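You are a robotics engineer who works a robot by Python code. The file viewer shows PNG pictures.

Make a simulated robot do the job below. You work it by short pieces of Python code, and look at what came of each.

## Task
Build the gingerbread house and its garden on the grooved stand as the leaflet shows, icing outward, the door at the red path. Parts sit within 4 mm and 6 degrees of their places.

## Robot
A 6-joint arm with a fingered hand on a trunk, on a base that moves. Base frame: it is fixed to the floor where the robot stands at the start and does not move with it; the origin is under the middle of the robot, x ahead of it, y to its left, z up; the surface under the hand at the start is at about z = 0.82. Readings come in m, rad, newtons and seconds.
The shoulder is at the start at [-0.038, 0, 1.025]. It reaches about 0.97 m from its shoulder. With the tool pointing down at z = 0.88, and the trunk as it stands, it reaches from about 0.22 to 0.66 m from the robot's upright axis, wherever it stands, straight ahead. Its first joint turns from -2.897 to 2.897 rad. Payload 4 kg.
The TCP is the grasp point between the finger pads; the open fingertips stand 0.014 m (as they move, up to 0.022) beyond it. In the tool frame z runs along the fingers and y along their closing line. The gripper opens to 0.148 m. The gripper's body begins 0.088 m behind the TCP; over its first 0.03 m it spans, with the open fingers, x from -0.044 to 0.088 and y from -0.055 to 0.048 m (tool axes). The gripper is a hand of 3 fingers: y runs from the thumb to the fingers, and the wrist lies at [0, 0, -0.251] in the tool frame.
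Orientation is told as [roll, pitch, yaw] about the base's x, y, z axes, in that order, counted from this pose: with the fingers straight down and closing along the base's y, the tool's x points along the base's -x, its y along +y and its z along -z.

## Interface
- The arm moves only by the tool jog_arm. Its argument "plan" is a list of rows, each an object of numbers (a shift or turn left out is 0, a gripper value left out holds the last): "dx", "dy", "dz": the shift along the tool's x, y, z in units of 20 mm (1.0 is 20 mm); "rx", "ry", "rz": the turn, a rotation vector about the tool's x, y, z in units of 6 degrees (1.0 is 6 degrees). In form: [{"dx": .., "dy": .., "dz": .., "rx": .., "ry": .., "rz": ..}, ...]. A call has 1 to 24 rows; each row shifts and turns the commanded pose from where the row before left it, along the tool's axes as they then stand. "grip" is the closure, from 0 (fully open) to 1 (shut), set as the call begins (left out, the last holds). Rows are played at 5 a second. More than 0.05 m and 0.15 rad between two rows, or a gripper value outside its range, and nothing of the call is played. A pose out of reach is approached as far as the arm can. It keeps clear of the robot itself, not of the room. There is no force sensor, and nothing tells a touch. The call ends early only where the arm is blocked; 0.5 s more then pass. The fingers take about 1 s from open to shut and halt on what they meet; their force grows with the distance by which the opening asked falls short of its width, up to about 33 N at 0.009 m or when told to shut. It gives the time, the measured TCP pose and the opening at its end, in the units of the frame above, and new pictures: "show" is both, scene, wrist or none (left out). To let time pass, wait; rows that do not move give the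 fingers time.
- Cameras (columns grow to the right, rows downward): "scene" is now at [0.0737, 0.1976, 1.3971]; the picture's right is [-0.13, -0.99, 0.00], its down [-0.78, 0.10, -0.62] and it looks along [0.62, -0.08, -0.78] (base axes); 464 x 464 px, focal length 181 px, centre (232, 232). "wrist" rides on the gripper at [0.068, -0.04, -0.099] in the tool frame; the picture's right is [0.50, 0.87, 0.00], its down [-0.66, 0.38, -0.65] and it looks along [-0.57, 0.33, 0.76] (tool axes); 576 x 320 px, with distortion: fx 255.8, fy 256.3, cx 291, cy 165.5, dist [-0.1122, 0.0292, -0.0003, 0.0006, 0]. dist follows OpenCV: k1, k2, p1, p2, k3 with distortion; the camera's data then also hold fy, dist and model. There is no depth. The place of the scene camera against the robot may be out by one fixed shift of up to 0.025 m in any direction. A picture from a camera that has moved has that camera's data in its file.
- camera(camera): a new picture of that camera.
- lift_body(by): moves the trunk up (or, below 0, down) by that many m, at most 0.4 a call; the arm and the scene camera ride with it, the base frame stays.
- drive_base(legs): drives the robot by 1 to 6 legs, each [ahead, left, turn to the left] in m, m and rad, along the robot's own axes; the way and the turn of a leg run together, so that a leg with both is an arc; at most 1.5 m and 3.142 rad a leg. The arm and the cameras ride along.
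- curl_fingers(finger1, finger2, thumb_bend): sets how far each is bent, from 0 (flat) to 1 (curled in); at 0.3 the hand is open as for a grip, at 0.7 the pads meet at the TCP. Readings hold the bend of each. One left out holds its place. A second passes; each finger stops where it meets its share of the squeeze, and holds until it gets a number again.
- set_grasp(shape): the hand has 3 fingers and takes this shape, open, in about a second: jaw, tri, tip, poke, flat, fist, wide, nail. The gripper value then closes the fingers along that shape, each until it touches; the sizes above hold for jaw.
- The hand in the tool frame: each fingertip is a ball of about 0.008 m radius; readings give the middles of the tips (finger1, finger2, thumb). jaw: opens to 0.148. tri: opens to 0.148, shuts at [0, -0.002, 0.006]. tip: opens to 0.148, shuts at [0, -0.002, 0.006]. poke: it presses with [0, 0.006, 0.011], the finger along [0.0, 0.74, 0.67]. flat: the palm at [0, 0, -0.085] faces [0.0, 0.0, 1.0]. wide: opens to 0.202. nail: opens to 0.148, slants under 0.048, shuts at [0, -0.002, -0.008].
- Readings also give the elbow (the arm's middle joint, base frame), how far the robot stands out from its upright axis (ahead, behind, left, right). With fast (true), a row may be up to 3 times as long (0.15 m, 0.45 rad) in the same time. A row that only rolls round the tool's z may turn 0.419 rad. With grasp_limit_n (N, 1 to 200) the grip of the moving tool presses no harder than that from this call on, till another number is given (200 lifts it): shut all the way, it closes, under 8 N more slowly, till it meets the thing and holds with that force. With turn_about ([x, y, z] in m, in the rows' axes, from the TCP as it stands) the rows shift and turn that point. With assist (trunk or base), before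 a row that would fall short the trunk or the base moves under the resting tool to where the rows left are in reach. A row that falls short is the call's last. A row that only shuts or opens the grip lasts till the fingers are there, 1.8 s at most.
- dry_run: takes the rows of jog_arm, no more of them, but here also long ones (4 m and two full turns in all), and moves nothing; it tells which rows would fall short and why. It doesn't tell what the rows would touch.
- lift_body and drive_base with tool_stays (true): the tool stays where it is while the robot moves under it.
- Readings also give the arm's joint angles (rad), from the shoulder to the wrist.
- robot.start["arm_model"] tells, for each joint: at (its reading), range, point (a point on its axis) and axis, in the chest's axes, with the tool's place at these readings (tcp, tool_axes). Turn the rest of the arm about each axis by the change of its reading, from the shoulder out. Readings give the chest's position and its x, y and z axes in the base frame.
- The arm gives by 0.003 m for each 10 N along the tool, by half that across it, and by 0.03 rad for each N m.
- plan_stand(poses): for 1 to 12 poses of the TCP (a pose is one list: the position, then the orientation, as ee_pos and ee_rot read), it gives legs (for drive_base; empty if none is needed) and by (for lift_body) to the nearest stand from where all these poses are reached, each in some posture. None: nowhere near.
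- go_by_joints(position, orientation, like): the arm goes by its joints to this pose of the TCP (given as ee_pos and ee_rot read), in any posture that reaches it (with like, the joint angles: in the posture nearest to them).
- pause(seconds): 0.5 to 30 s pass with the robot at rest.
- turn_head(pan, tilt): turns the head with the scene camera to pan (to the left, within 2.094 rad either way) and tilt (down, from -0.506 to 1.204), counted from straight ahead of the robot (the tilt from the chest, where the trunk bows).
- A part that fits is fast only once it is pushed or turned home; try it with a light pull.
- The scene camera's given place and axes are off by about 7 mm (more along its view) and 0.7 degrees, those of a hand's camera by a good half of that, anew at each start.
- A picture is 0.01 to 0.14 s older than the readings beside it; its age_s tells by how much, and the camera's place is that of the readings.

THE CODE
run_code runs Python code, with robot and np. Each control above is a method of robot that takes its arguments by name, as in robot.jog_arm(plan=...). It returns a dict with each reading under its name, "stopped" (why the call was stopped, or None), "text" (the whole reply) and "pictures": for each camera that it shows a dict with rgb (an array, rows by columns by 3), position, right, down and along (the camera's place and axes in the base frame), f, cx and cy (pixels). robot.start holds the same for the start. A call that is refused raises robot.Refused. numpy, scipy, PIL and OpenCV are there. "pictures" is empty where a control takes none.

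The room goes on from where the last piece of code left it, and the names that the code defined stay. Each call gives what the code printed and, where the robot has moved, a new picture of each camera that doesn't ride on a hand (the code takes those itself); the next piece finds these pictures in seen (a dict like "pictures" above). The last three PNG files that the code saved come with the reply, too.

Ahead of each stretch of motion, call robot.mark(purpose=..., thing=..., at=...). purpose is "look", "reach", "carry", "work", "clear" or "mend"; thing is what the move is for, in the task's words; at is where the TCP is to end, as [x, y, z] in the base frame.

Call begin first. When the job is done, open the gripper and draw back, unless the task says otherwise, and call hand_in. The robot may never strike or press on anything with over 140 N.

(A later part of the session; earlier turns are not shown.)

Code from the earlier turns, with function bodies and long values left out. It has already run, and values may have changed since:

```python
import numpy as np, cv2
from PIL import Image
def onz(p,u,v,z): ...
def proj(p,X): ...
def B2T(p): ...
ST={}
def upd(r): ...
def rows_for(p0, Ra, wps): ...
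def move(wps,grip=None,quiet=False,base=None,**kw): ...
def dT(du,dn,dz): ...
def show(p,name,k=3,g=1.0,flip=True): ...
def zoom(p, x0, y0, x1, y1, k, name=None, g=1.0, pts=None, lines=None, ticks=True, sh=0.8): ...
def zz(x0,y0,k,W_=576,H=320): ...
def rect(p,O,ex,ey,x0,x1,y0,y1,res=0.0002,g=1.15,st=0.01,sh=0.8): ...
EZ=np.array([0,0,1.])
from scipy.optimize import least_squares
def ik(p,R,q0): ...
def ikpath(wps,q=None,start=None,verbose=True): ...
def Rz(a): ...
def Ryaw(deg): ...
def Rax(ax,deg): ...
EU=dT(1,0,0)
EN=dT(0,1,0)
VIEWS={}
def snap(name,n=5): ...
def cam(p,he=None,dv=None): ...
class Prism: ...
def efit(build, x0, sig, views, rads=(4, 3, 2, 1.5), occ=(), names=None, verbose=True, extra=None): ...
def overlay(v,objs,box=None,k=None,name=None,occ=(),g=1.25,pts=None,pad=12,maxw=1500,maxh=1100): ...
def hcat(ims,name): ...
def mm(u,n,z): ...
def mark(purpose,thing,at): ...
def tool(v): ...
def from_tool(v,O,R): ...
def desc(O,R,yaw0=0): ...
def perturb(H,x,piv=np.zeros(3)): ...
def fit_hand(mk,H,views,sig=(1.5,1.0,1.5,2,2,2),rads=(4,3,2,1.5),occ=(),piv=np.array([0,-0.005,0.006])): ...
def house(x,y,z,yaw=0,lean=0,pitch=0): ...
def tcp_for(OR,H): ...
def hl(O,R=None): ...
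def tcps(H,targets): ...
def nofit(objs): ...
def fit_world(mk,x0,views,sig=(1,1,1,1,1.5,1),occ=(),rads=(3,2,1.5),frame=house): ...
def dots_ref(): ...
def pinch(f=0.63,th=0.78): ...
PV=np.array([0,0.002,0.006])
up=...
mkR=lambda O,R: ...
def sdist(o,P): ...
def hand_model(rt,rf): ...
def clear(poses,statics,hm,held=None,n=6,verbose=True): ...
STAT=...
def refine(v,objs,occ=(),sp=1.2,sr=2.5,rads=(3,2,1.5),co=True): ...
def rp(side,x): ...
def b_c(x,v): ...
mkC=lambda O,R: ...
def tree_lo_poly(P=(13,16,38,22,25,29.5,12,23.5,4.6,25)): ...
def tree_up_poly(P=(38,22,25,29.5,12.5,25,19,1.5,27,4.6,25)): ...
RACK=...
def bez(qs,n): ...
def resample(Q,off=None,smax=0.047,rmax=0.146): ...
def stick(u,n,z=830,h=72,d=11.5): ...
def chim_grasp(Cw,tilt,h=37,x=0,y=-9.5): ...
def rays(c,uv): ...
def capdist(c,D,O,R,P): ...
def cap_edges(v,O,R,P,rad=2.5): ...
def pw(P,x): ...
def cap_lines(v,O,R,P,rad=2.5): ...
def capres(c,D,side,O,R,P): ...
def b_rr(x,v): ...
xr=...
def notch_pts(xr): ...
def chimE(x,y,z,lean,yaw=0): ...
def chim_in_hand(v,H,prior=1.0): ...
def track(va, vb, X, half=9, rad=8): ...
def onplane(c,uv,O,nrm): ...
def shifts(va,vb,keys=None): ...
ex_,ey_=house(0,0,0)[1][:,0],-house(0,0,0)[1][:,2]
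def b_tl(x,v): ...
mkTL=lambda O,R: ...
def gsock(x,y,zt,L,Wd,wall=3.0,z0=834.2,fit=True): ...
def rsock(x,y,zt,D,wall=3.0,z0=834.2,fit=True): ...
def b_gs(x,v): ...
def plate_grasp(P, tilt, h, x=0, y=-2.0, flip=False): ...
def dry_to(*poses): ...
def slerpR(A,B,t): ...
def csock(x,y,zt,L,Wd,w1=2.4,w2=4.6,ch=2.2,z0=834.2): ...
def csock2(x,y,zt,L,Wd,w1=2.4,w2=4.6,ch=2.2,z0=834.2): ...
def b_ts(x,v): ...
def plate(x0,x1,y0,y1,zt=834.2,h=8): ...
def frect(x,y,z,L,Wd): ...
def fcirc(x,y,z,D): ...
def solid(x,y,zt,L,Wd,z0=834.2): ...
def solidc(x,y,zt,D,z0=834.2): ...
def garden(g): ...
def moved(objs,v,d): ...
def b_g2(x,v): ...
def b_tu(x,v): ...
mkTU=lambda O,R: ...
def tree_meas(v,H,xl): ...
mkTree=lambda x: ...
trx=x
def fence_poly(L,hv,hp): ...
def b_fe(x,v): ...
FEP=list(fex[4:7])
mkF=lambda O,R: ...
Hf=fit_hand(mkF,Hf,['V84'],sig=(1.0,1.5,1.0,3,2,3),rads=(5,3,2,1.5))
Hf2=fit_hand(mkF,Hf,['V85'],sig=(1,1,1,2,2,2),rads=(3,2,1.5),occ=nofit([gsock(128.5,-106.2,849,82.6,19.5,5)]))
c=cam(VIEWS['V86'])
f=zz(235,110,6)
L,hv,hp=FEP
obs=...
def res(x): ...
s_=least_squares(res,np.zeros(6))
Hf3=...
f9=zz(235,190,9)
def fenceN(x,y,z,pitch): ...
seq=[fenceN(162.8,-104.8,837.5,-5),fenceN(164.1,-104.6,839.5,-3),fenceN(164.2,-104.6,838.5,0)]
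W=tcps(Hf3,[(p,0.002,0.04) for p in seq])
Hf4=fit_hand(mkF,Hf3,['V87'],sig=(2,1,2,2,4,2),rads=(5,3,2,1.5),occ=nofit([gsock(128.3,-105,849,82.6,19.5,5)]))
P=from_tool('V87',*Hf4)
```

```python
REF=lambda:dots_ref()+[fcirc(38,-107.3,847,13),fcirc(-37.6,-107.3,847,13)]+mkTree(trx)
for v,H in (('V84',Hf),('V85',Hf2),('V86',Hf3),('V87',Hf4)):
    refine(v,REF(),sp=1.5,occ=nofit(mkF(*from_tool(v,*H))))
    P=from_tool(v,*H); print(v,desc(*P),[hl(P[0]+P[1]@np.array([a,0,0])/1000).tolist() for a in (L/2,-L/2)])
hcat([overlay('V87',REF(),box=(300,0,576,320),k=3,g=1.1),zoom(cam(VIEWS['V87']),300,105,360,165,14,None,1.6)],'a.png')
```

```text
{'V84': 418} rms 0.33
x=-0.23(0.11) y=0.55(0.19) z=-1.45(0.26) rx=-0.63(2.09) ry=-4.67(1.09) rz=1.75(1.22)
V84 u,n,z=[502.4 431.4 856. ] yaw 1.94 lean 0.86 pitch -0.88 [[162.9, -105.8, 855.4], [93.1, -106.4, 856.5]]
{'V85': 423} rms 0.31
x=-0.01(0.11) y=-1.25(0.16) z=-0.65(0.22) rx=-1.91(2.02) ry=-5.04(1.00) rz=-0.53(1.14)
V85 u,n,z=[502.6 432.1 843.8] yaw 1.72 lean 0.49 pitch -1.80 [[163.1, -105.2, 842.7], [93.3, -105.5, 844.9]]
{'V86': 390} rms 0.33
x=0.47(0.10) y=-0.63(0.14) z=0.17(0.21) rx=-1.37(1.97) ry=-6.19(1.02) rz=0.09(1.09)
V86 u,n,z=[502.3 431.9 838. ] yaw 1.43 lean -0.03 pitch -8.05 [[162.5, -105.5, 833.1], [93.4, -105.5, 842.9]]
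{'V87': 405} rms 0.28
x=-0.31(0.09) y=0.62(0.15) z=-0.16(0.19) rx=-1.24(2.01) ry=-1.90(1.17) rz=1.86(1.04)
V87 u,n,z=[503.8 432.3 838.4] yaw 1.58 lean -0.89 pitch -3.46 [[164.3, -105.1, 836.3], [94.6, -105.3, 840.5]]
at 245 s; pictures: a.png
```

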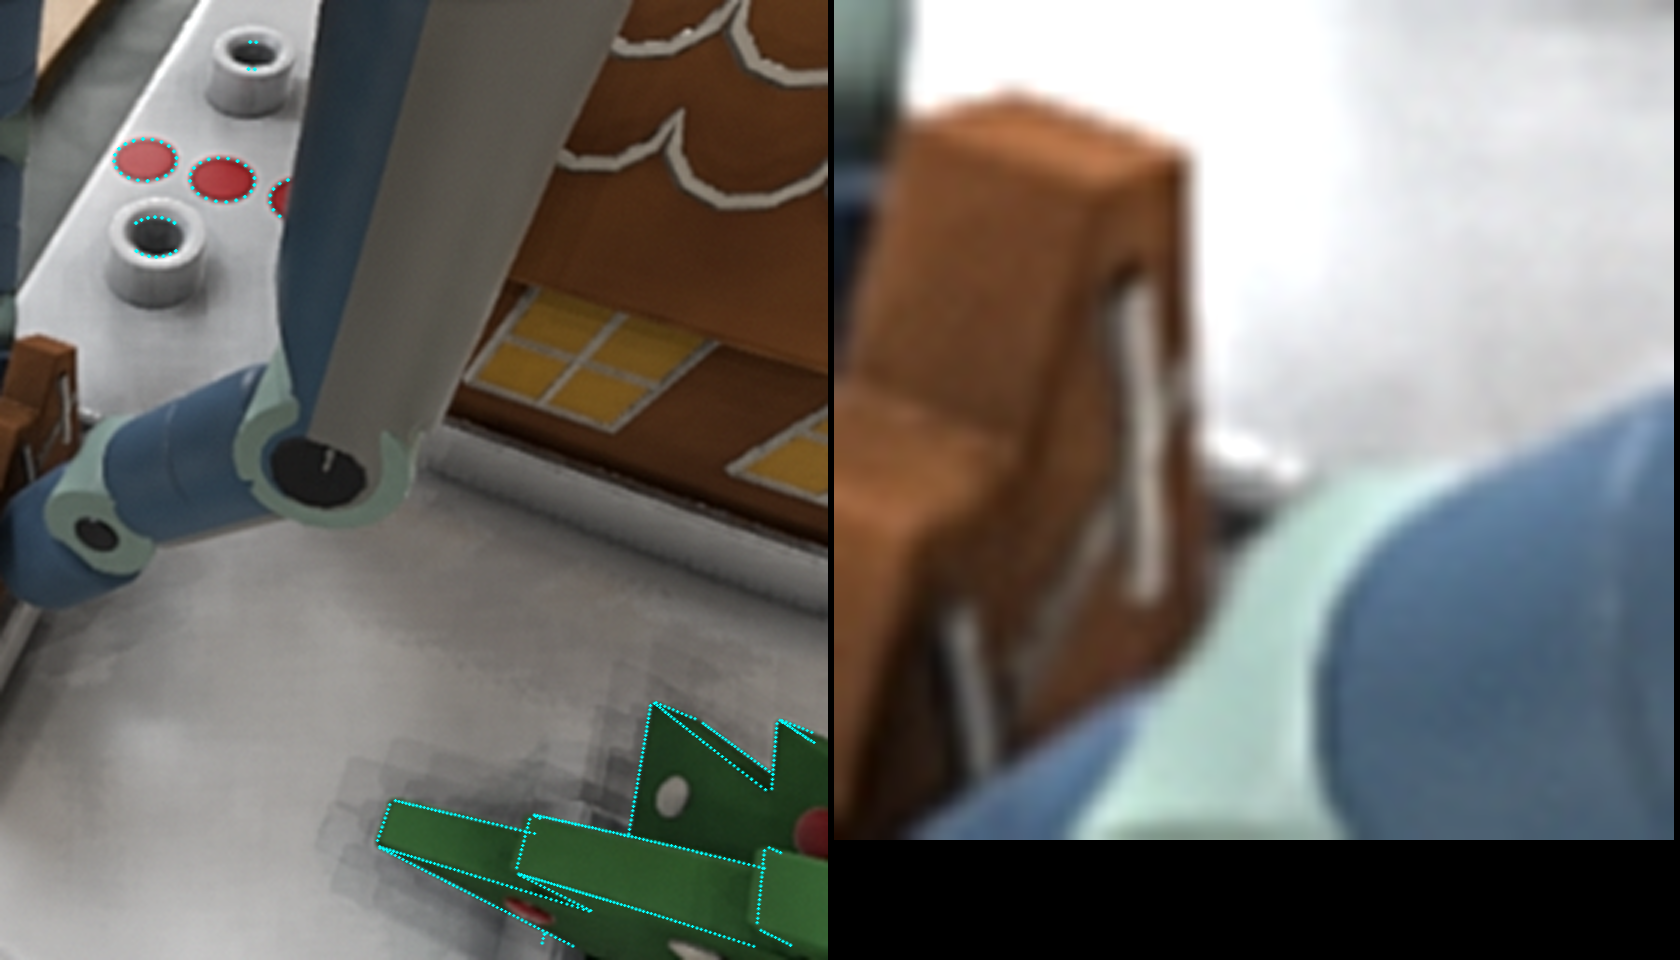

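```python
print([(Hf4[1].T@(np.array(tp)-Hf4[0])*1000).round(1).tolist() for tp in ST['fingertips']])
W=tcps(Hf4,[(fenceN(164.5,-105.3,835.2,-0.8),0.002,0.025)])
mark('carry','fence',W[-1][0]); move(W,base=tool('V87'))
mark('clear','fence',ST['p']+[0,0,0.05])
r=upd(robot.jog_arm(plan=[{'dx':0}]*3,grip=0.68)); print(r['gripper_width'])
snap('V88'); occS=nofit([gsock(129.7,-105.3,849,82.6,19.5,5)])
refine('V88',REF(),sp=1.5)
x=fit_world(mkF,[129.6,-105.3,834.5,0,0,0],['V88'],sig=(1.5,1.5,2,1,1.5,3),rads=(6,4,3,2,1.5),occ=occS); fnx=x
hcat([overlay('V88',mkF(*house(*x)),box=(235,100,365,290),k=5,g=1.1,occ=occS),zoom(cam(VIEWS['V88']),235,100,365,290,5,None,1.3)],'a.png')
```

```text
[[9.7, 33.5, 12.6], [-19.1, 23.9, 11.4], [-3.9, 27.3, -10.1]]
rows 2 t 245.6 stopped None T [0.498  0.4317 0.8706] err mm [0.6 1.3 0.9] rot [0.002, 0.307, 2.854] w 0.0092
0.0473
{'V88': 436} rms 0.29
x=1.17(0.09) y=0.73(0.14) z=0.19(0.18) rx=-0.56(1.94) ry=-2.24(1.17) rz=2.90(1.01)
{'V88': 151} rms 0.19
x=129.33(0.36) y=-104.87(0.48) z=833.60(0.43) yaw=-0.25(0.28) lean=-0.07(0.67) pitch=-0.02(0.52)
at 247 s; pictures: scene, a.png
```

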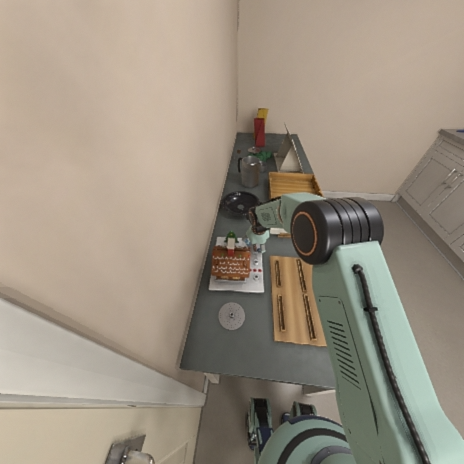

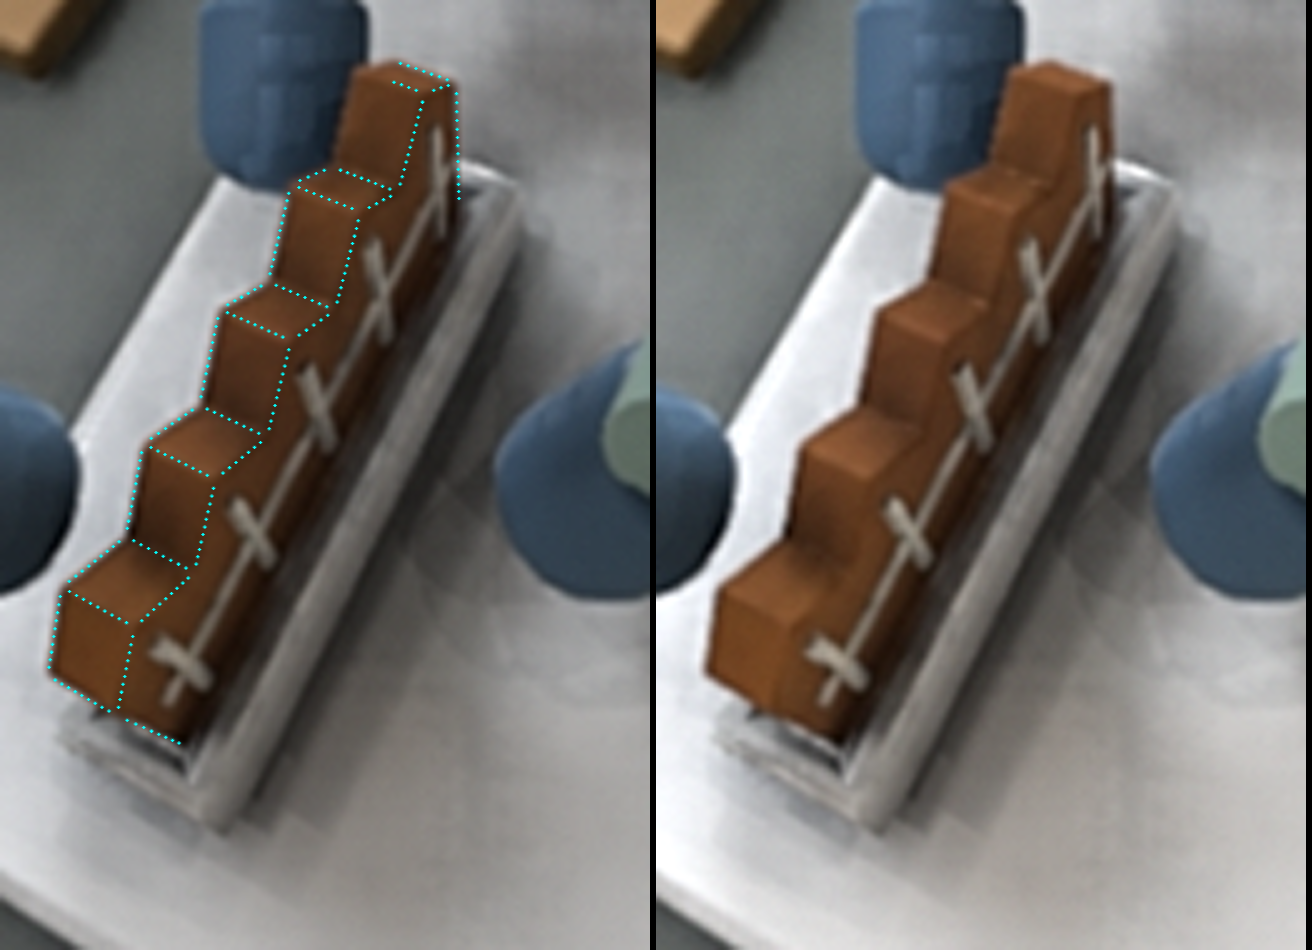

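```python
STAT['fe']=mkF(*house(*fnx))[0]
print([n for n in dir(Prism) if not n.startswith('__')])
hcat([zoom(cam(VIEWS['V56']),160,60,280,240,6,None,1.1),zoom(cam(VIEWS['V74']),190,100,270,175,9,None,1.1)],'a.png')
hcat([zoom(cam(VIEWS['V88']),325,0,405,110,8,None,1.1),zoom(cam(VIEWS['V48']),400,0,576,320,3,None,1.3)],'b.png')
```

```text
['blocks', 'edges']
at 247 s; pictures: a.png, b.png
```

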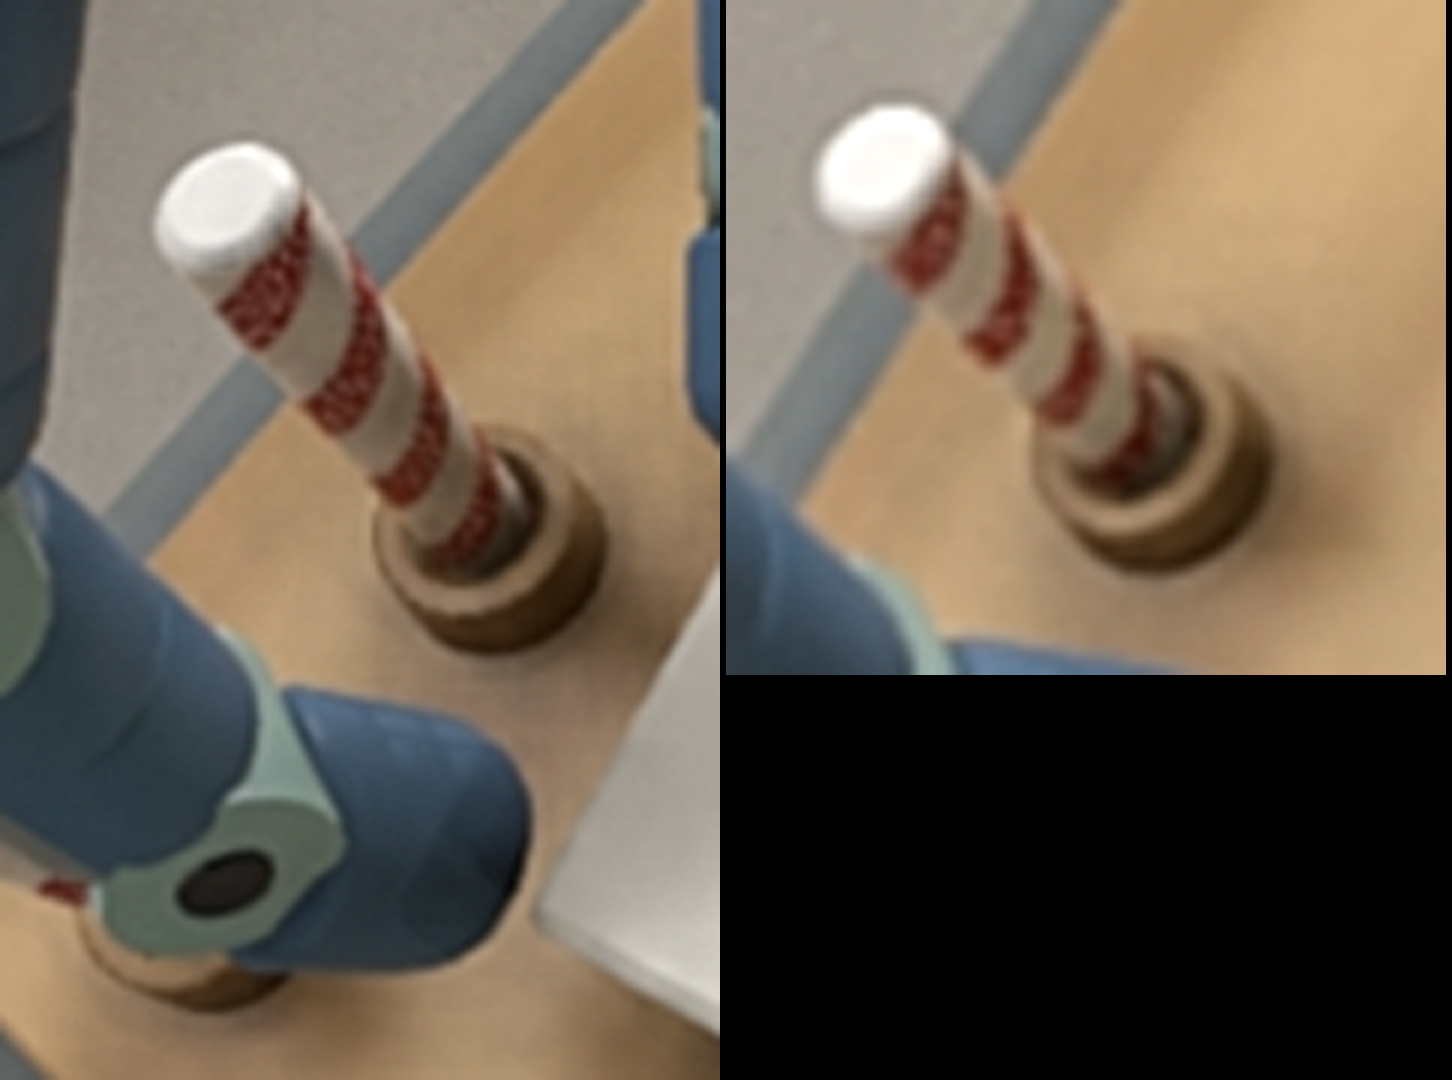

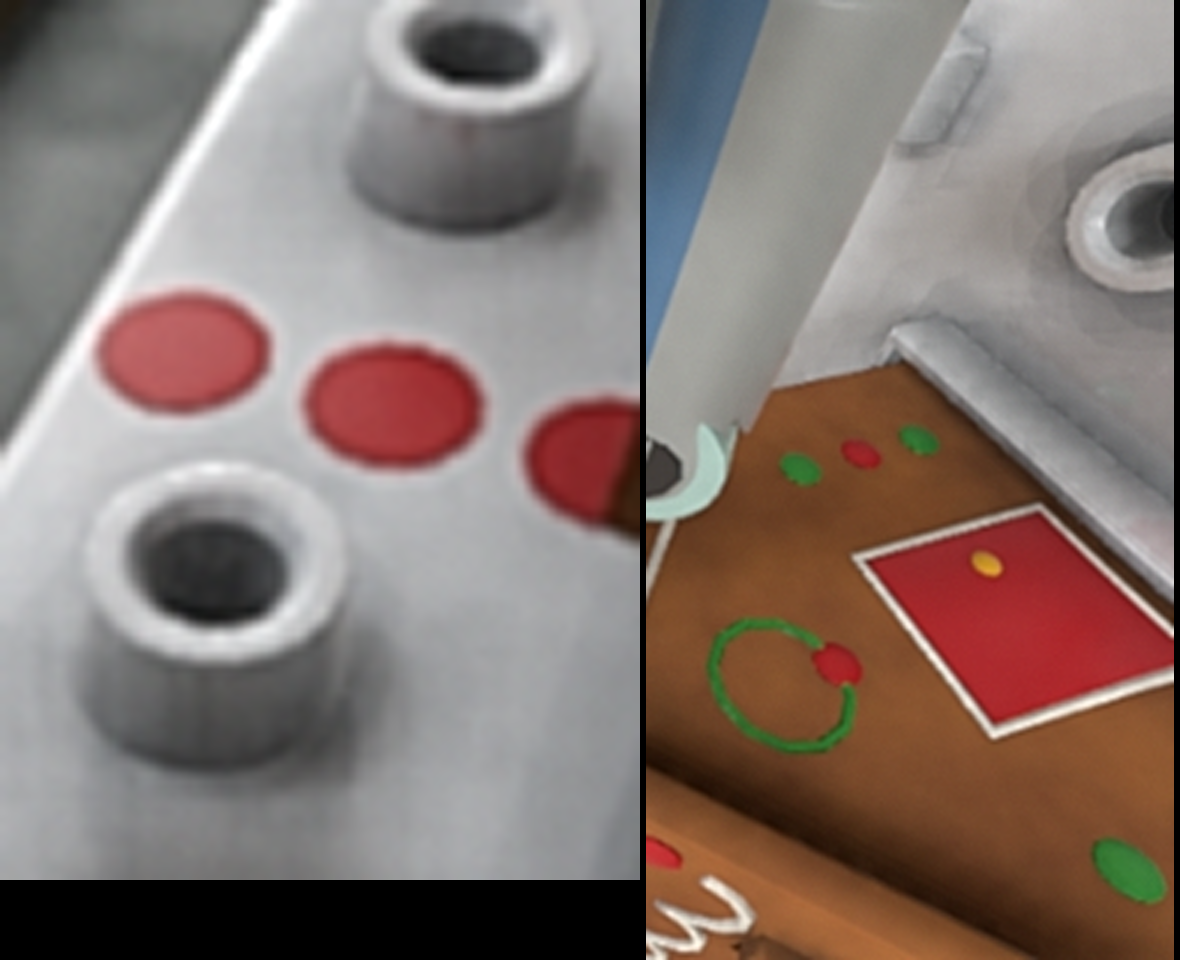

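```python
class Sil:
    def __init__(s,E): s.E=np.array(E); s.fit=True; s.name='sil'
    def edges(s): return s.E
    def blocks(s,o,P): return np.zeros(len(P),bool)
def sil_stick(v,B,ax,r=0.0056,Ln=0.072,lo=0.0,bottom=False,c=None):
    c=cam(VIEWS[v]) if c is None else c; d=c['position']-B; e1=d-ax*(d@ax); D=np.linalg.norm(e1); e1/=D; e2=np.cross(ax,e1)
    al=np.arccos(min(r/D,0.99)); E=[]
    for sg in(-1,1):
        o=r*(e1*np.cos(al)+sg*e2*np.sin(al)); E.append([B+o+ax*(lo+0.002),B+o+ax*(Ln-0.003)])
    A=np.linspace(al+0.15,2*np.pi-al-0.15,7); pt=lambda a,h,rr:B+ax*h+rr*(e1*np.cos(a)+e2*np.sin(a))
    E+=[[pt(a,Ln-0.0007,r-0.0004),pt(b,Ln-0.0007,r-0.0004)] for a,b in zip(A[:-1],A[1:])]
    if bottom:
        A=np.linspace(-al+0.15,al-0.15,6); E+=[[pt(a,0.0007,r-0.0004),pt(b,0.0007,r-0.0004)] for a,b in zip(A[:-1],A[1:])]
    return Sil(E)
SV=['V55','V56','V57','V74','V75','V18','V43','V54b']
CS={v:cam(VIEWS[v]) for v in SV}
def b_sk(x,v):
    i=SV.index(v); d=x[6+3*i:9+3*i]
    return [sil_stick(v,mm(x[a]+d[0],x[a+1]+d[1],830+d[2]),EZ,x[4]/2000,x[5]/1000,lo=0.016,c=CS[v]) for a in(0,2)]
skx=efit(b_sk,[382,41.5,430,41,11.3,71]+[0]*24,[2,2,2,2,1,2]+[0.7]*24,SV,rads=(4,3,2,1.5),names='u1 n1 u2 n2 D L'.split()+['d']*24)
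hcat([overlay(v,b_sk(skx,v),k=5,g=1.1) for v in ['V55','V57','V43','V54b']],'a.png')
GV=['V88','V87','V84','V73','V15','V10','V49']
def b_rs(x,v):
    i=GV.index(v); d=x[9+3*i:12+3*i]; out=[]
    for a in(0,2):
        out+=[fcirc(x[a]+d[0],x[a+1]+d[1],x[4]+d[2],x[5]),fcirc(x[a]+d[0],x[a+1]+d[1],x[6]+d[2],x[7])]
    return out
O_,_=house(0,0,848)
Image.fromarray(np.vstack([rect(cam(VIEWS[v]),O_,ex_,ey_,-0.055,0.055,-0.122,-0.092,res=0.0001,g=1.0,st=0.005) for v in ('V88','V84','V15','V59')])).save('b.png')
```

```text
{'V55': 42, 'V56': 54, 'V57': 47, 'V74': 32, 'V75': 40, 'V18': 39, 'V43': 48, 'V54b': 51} rms 0.40
u1=381.68(0.27) n1=41.55(0.57) u2=431.98(0.43) n2=41.10(0.72) D=11.24(0.14) L=70.37(0.78) d=0.56(0.31) d=0.25(0.44) d=0.03(0.58) d=-0.35(0.29) d=0.39(0.46) d=-0.16(0.51) d=0.02(0.30) d=-0.26(0.48) d=-0.06(0.70) d=0.02(0.37) d=-0.01(0.54) d=-0.02(0.59) d=-0.16(0.38) d=-0.02(0.64) d=0.00(0.64) d=0.45(0.33) d=0.03(0.54) d=0.05(0.58) d=-0.42(0.56) d=-0.28(0.58) d=-0.10(0.69) d=0.08(0.28) d=-0.08(0.42) d=0.17(0.58)
at 247 s; pictures: b.png
```

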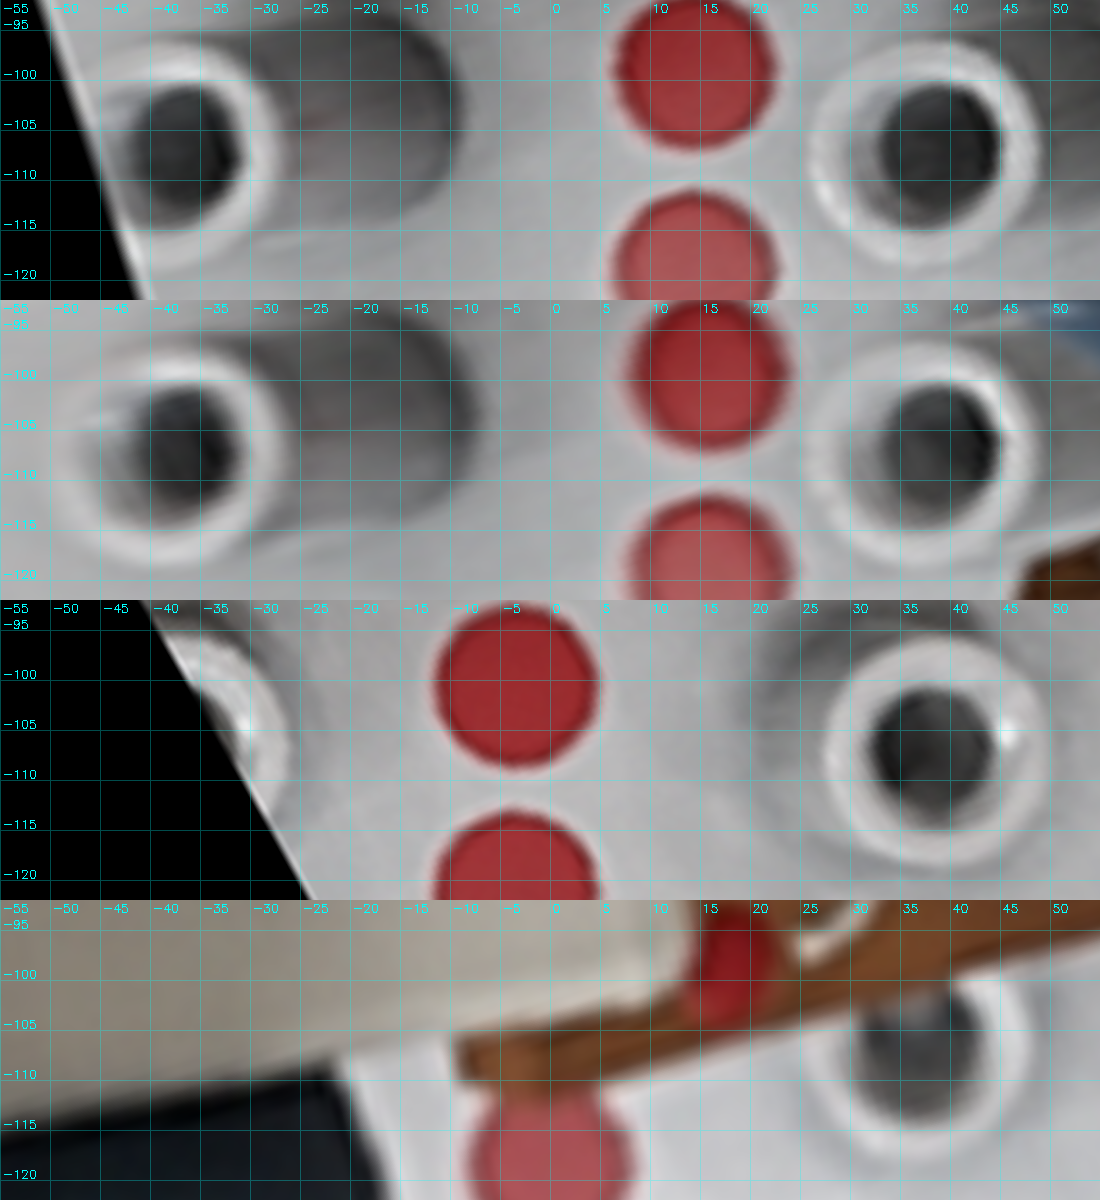

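```python
STAT['rl']=mkR(*rp(-1,xr[:6]))[0]; STAT['rr']=mkR(*rp(1,xr[6:]))[0]
SK={'R':(38.2,-107.1),'L':(-37.4,-107.2)}
def stick_pose(B,yaw,tilt,h=62,taz=0):
    # hand leans toward -n (turned by taz) by tilt; tips' centre on the stick's axis at height h
    Rg=Rax(Rz(np.radians(taz))@EU,tilt)@Ryaw(yaw); return B+[0,0,h/1000]-Rg[:,2]*0.006,Rg
def minclear(P,hm,objs):
    S,N_=hm; X=P[0]+S[:,:3]@P[1].T; best=(9,)
    for k,o in objs.items():
        d=sdist(o,X)-S[:,3]; j=d.argmin()
        if d[j]<best[0]: best=(d[j],str(N_[j]),k)
    return (round(best[0]*1000,1),)+best[1:]
for s_k,(sx,sy) in SK.items():
    B=house(sx,sy,834.2)[0]
    for tilt in (0,6,10,14):
        print(s_k,tilt,[(yaw,minclear(stick_pose(B,yaw,tilt),hand_model(20,20),STAT)[0],round(ik(*stick_pose(B,yaw,tilt),np.array([-0.3,0.6,0,1.5,0,1.0,2.6]))[0][6],2)) for yaw in (105,113,121,129,137,145)])
```

```text
R 0 [(105, np.float64(-12.0), np.float64(3.17)), (113, np.float64(-7.4), np.float64(3.03)), (121, np.float64(-2.6), np.float64(2.9)), (129, np.float64(2.3), np.float64(2.76)), (137, np.float64(-0.0), np.float64(2.62)), (145, np.float64(-3.2), np.float64(2.48))]
R 6 [(105, np.float64(-7.7), np.float64(3.04)), (113, np.float64(-2.0), np.float64(2.9)), (121, np.float64(2.7), np.float64(2.76)), (129, np.float64(6.5), np.float64(2.62)), (137, np.float64(2.8), np.float64(2.48)), (145, np.float64(-0.5), np.float64(2.34))]
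R 10 [(105, np.float64(-3.3), np.float64(2.94)), (113, np.float64(1.8), np.float64(2.8)), (121, np.float64(5.4), np.float64(2.66)), (129, np.float64(8.4), np.float64(2.52)), (137, np.float64(4.8), np.float64(2.38)), (145, np.float64(1.5), np.float64(2.24))]
R 14 [(105, np.float64(-1.2), np.float64(2.83)), (113, np.float64(4.2), np.float64(2.69)), (121, np.float64(8.6), np.float64(2.55)), (129, np.float64(10.0), np.float64(2.41)), (137, np.float64(6.8), np.float64(2.27)), (145, np.float64(3.6), np.float64(2.14))]
L 0 [(105, np.float64(-0.3), np.float64(3.23)), (113, np.float64(3.0), np.float64(3.09)), (121, np.float64(-2.5), np.float64(2.95)), (129, np.float64(-6.8), np.float64(2.81)), (137, np.float64(-11.8), np.float64(2.67)), (145, np.float64(-12.7), np.float64(2.53))]
L 6 [(105, np.float64(3.1), np.float64(3.04)), (113, np.float64(6.6), np.float64(2.9)), (121, np.float64(2.5), np.float64(2.76)), (129, np.float64(-1.4), np.float64(2.63)), (137, np.float64(-7.0), np.float64(2.49)), (145, np.float64(-11.7), np.float64(2.35))]
L 10 [(105, np.float64(5.0), np.float64(2.91)), (113, np.float64(8.5), np.float64(2.77)), (121, np.float64(5.6), np.float64(2.63)), (129, np.float64(1.3), np.float64(2.49)), (137, np.float64(-2.9), np.float64(2.35)), (145, np.float64(-7.8), np.float64(2.21))]
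L 14 [(105, np.float64(6.9), np.float64(2.78)), (113, np.float64(10.4), np.float64(2.64)), (121, np.float64(9.0), np.float64(2.5)), (129, np.float64(4.2), np.float64(2.36)), (137, np.float64(-0.1), np.float64(2.22)), (145, np.float64(-6.4), np.float64(2.08))]
at 247 s; pictures: none, as the robot has not moved
```

```python
RACK['s1']=stick(381.7,41.5,h=70.4,d=11.2); RACK['s2']=stick(432,41.1,h=70.4,d=11.2)
G_=stick_pose(mm(432,41.1,830),129,8); pre=up(G_,0.036); p0,R0_=tool('V88')
W=[(p0+[0,0,0.018],R0_,0.018),(p0+dT(-0.002,-0.003,0.048),R0_,0.03),(mm(470,375,945),slerpR(R0_,pre[1],0.2),0.04),(mm(415,200,955),slerpR(R0_,pre[1],0.7),0.048),(mm(428,65,948),pre[1],0.046),(*pre,0.02)]
clear([(p0,R0_)]+[w[:2] for w in W],{**STAT,**RACK},hand_model(31,31),n=8); ikpath(W)
rows=rows_for(p0,R0_,W); d=robot.dry_run(plan=rows)['text']; print(len(rows),d[:60])
```

```text
0 {'hand': (np.float64(-0.8), 'f2', 'stand')}
1 {'hand': (np.float64(4.6), 'f2', 'fe')}
2 {'hand': (np.float64(20.3), 'f2', 'fe')}
3 {'hand': (np.float64(55.8), 'thumb', 'fe')}
4 {'hand': (np.float64(29.4), 'f1', 's2')}
5 {'hand': (np.float64(24.7), 'f1', 's2')}
[0.498 0.431 0.888] q [-0.27  0.78  1.37 -0.21  0.57  1.98] err 0.0000 margin 1.02
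[0.496 0.428 0.918] q [-0.27  0.73  1.38 -0.19  0.61  1.96] err 0.0000 margin 1.04
[0.47  0.375 0.945] q [-0.18  0.63  1.47 -0.1   0.68  1.99] err 0.0000 margin 1.02
[0.415 0.2   0.955] q [0.16 0.57 1.54 0.14 0.85 1.94] err 0.0000 margin 1.02
[0.428 0.065 0.948] q [0.4  0.78 1.17 0.2  1.13 1.97] err 0.0000 margin 0.87
[0.432 0.04  0.934] q [0.43 0.84 1.1  0.2  1.15 1.94] err 0.0000 margin 0.85
14 every row is in reach
fingertips at the last pose, as now be
at 247 s; pictures: scene
```

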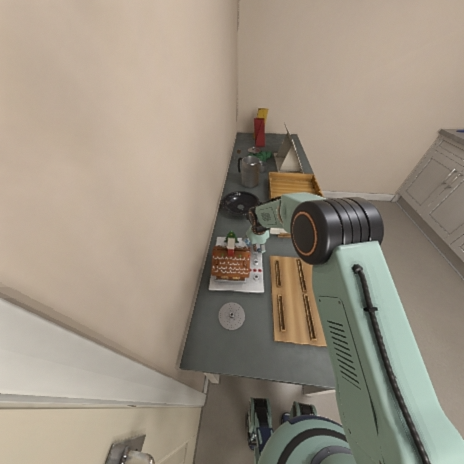

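```python
W[0]=(p0+dT(0,-0.003,0.018),R0_,0.019); W[1]=(p0+dT(-0.002,-0.005,0.048),R0_,0.031)
mark('reach','candy stick',G_[0]); move(W,base=(p0,R0_)); print(ST['joint angles'])
SR,SL=0.0056,0.0704
def stick_fit(v,B,ax=EZ,sig=(1.5,1.5,1,0.5,0.5),rads=(5,3,2,1.5),lo=0.016,bottom=False,piv=0.0):
    c=cam(VIEWS[v]); e1=np.cross(EN,ax); e1/=np.linalg.norm(e1); e2=np.cross(ax,e1)
    def pose(x):
        a=ax+np.radians(x[3])*e1+np.radians(x[4])*e2; a/=np.linalg.norm(a); return B+ax*piv+(x[0]*e1+x[1]*e2+x[2]*ax)/1000-a*piv,a
    x=efit(lambda x,vv:[sil_stick(v,*pose(x),SR,SL,lo=lo,bottom=bottom,c=c)],np.zeros(5),sig,[v],rads=rads,names='du dn dz lu ln'.split())
    B2,a=pose(x); print(v,'bottom',(B2T(B2)*1000).round(1),hl(B2),'lean u,n %.1f %.1f'%(np.degrees(a@EU),np.degrees(a@EN))); return B2,a
snap('V89'); B,a=stick_fit('V89',mm(432,41.1,830))
overlay('V89',[sil_stick('V89',B,a,SR,SL,0.014)],box=(170,90,420,300),k=5,name='a.png');
```

```text
rows 13 t 250.1 stopped None T [0.4301 0.0393 0.9341] err mm [-2.1 -0.4  0.2] rot [-0.087, -0.107, 1.961] w 0.0473
[0.428, 0.834, 0.0, 1.1, 0.199, 1.154, 1.946]
{'V89': 34} rms 0.40
du=0.11(0.71) dn=0.86(0.50) dz=0.10(0.89) lu=0.07(0.44) ln=0.18(0.40)
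V89 bottom [432.1  42.  830.1] [  48.  -493.6  830.1] lean u,n 0.1 0.2
a.png box (170, 90, 420, 300) k 5
at 250 s; pictures: scene, a.png
```

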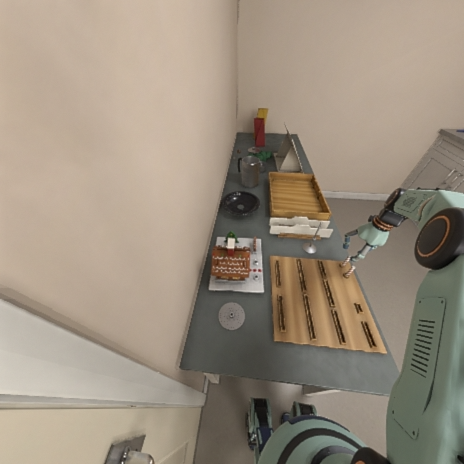

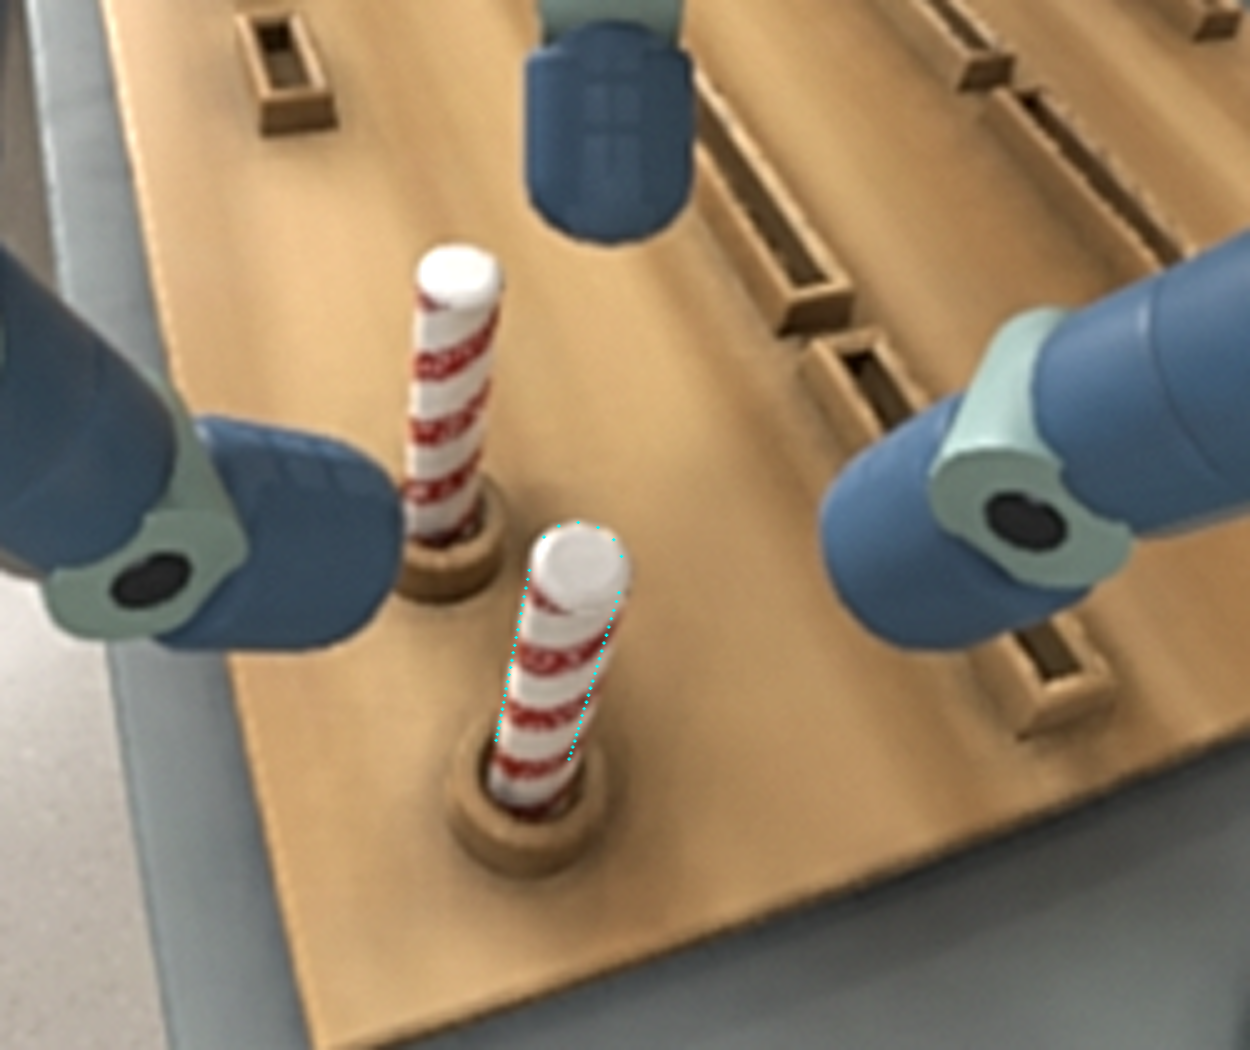

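```python
G_=stick_pose(B+EN*0.0003,129,8,h=61)
move([(G_[0]+[0,0,0.012],G_[1],0.014),(*G_,0.012)],base=tool('V89'),grip=0.77)
snap('V90'); B,a=stick_fit('V90',B,sig=(1.5,1.5,1.5,0.3,0.3),rads=(4,3,2))
pT,RT=tool('V90'); print('axis at tips height, tool frame',(RT.T@(B+a*0.061-pT)*1000).round(1))
overlay('V90',[sil_stick('V90',B,a,SR,SL,0.014)],box=(190,100,400,290),k=5,name='a.png');
```

```text
rows 3 t 251.2 stopped None T [0.4307 0.0407 0.8954] err mm [-1.5 -0.3 -1.6] rot [-0.087, -0.107, 1.961] w 0.0323
{'V90': 41} rms 0.58
du=-0.70(0.82) dn=-1.42(0.50) dz=0.59(0.95) lu=-0.02(0.29) ln=-0.03(0.27)
V90 bottom [431.4  40.5 830.7] [  47.3 -495.   830.7] lean u,n -0.0 -0.0
axis at tips height, tool frame [ 2.2 -0.6  4.1]
a.png box (190, 100, 400, 290) k 5
at 251 s; pictures: scene, a.png
```

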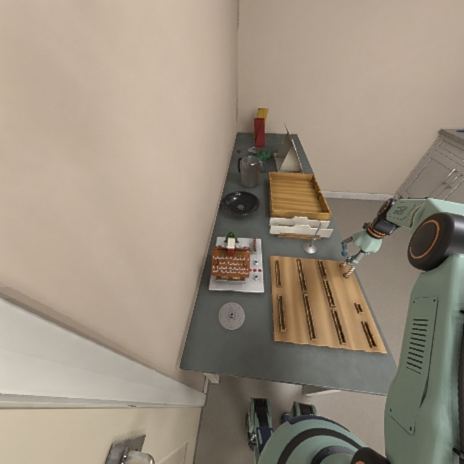

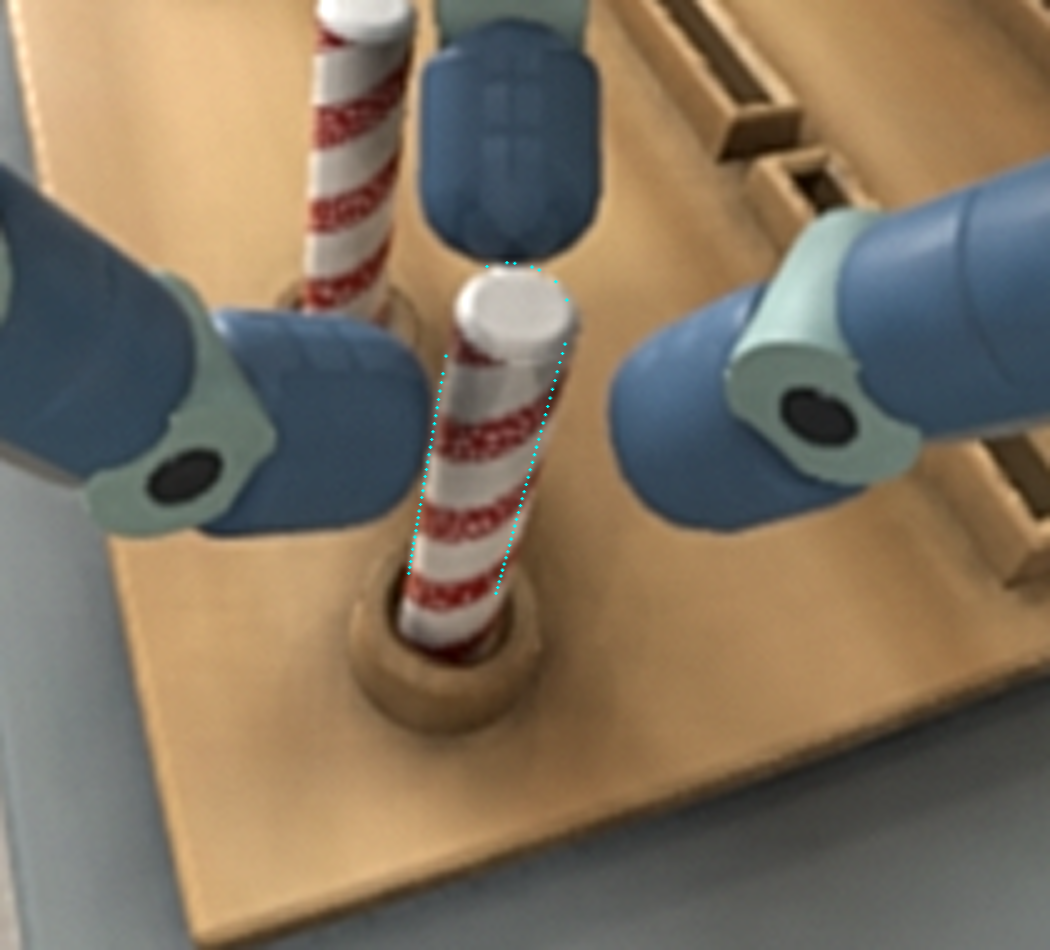

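```python
r=pinch(0.69,0.69)
snap('V91'); hcat([zoom(cam(VIEWS['V90']),230,130,350,260,7,None,1.2),zoom(cam(VIEWS['V91']),230,130,350,260,7,None,1.2)],'a.png')
```

```text
pinch: w 0.0048 [0.67, 0.66, 0.7] [[0.0114, 0.0065, 0.0067], [-0.0115, 0.0055, 0.0074], [0.0004, -0.0096, 0.0068]] None
at 252 s; pictures: scene, a.png
```

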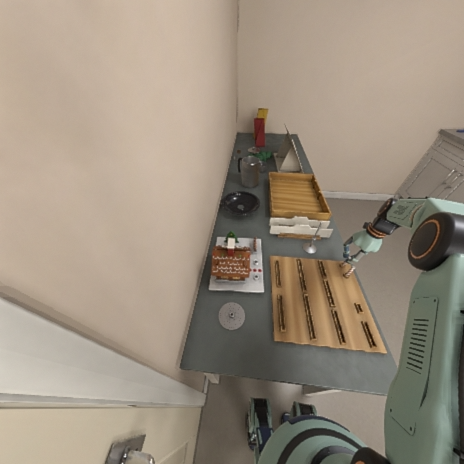

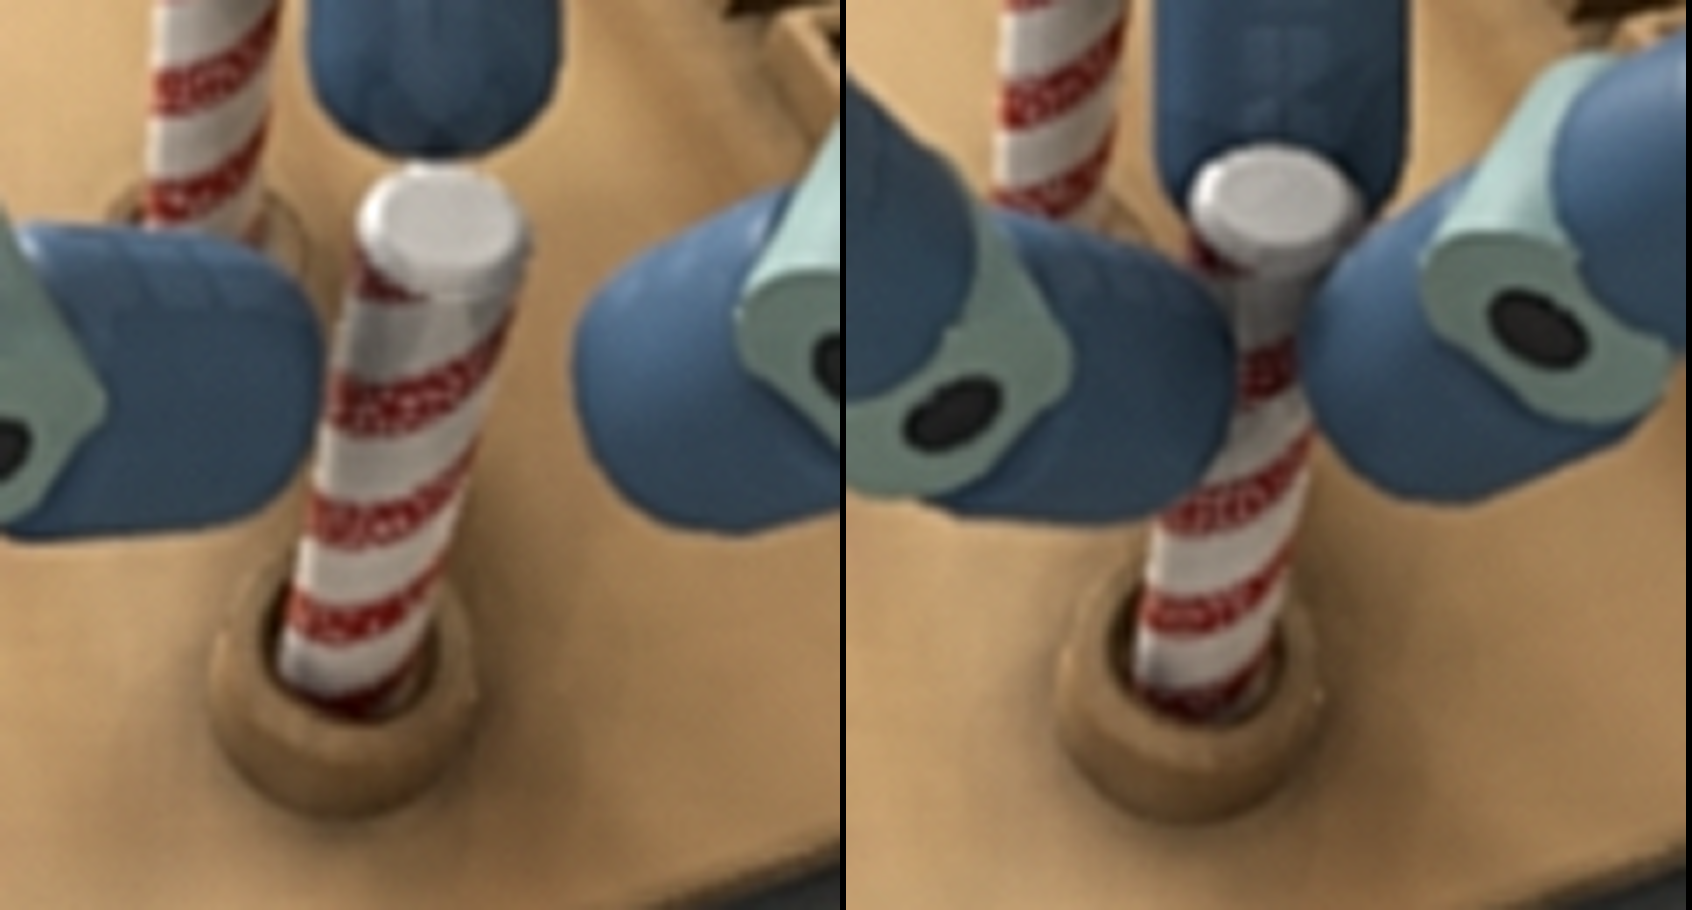

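```python
p0,R0_=tool('V91'); RACK.pop('s2',None)
Bt=house(*SK['R'],834.2)[0]; Gt=stick_pose(Bt,129,8,h=61)
hov=(Gt[0]+dT(0,-0.010,0.024),Gt[1])
W=[(p0+[0,0,0.018],R0_,0.009),(p0+[0,0,0.042],R0_,0.024),(mm(420,130,955),R0_,0.045),(mm(412,340,945),Gt[1],0.048),(hov[0]+dT(0,-0.018,0.006),Gt[1],0.03),(*hov,0.01)]
clear([(p0,R0_)]+[w[:2] for w in W],{**STAT,**RACK},hand_model(13,13),n=8); ikpath(W)
rows=rows_for(p0,R0_,W); d=robot.dry_run(plan=rows)['text']; print(len(rows),d[:60])
if d.startswith('every'):
    mark('carry','candy stick',Gt[0]); move(W,base=(p0,R0_)); print(ST['fingertips'])
    snap('V92'); show(VIEWS['V92'],'a.png',3,1.1); zoom(cam(VIEWS['V92']),230,130,350,280,7,'b.png',1.2)
```

```text
0 {'hand': (np.float64(14.5), 'f2', 's1')}
1 {'hand': (np.float64(24.1), 'f2', 's1')}
2 {'hand': (np.float64(38.9), 'f2', 's1')}
3 {'hand': (np.float64(43.1), 'cam', 'spike')}
4 {'hand': (np.float64(37.9), 'f2', 'rl')}
5 {'hand': (np.float64(19.5), 'f2', 'rl')}
[0.43  0.041 0.917] q [0.43 0.85 1.12 0.2  1.12 1.94] err 0.0000 margin 0.89
[0.43  0.041 0.941] q [0.43 0.82 1.1  0.2  1.16 1.95] err 0.0000 margin 0.85
[0.42  0.13  0.955] q [0.3  0.68 1.33 0.2  1.05 2.06] err 0.0000 margin 0.91
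[0.412 0.34  0.945] q [-0.06  0.6   1.5   0.17  0.91  2.41] err 0.0000 margin 0.59
[0.413 0.399 0.931] q [-0.16  0.64  1.47  0.15  0.88  2.52] err 0.0000 margin 0.48
[0.413 0.417 0.925] q [-0.19  0.66  1.46  0.15  0.87  2.56] err 0.0000 margin 0.44
16 every row is in reach
fingertips at the last pose, as now be
rows 16 t 256.1 stopped None T [0.412  0.4181 0.9242] err mm [-0.3  1.  -0.9] rot [-0.087, -0.107, 1.963] w 0.0046
[[0.0106, 0.0053, 0.0082], [-0.0115, 0.0055, 0.0074], [0.0003, -0.0105, 0.0072]]
at 256 s; pictures: scene, a.png, b.png
```

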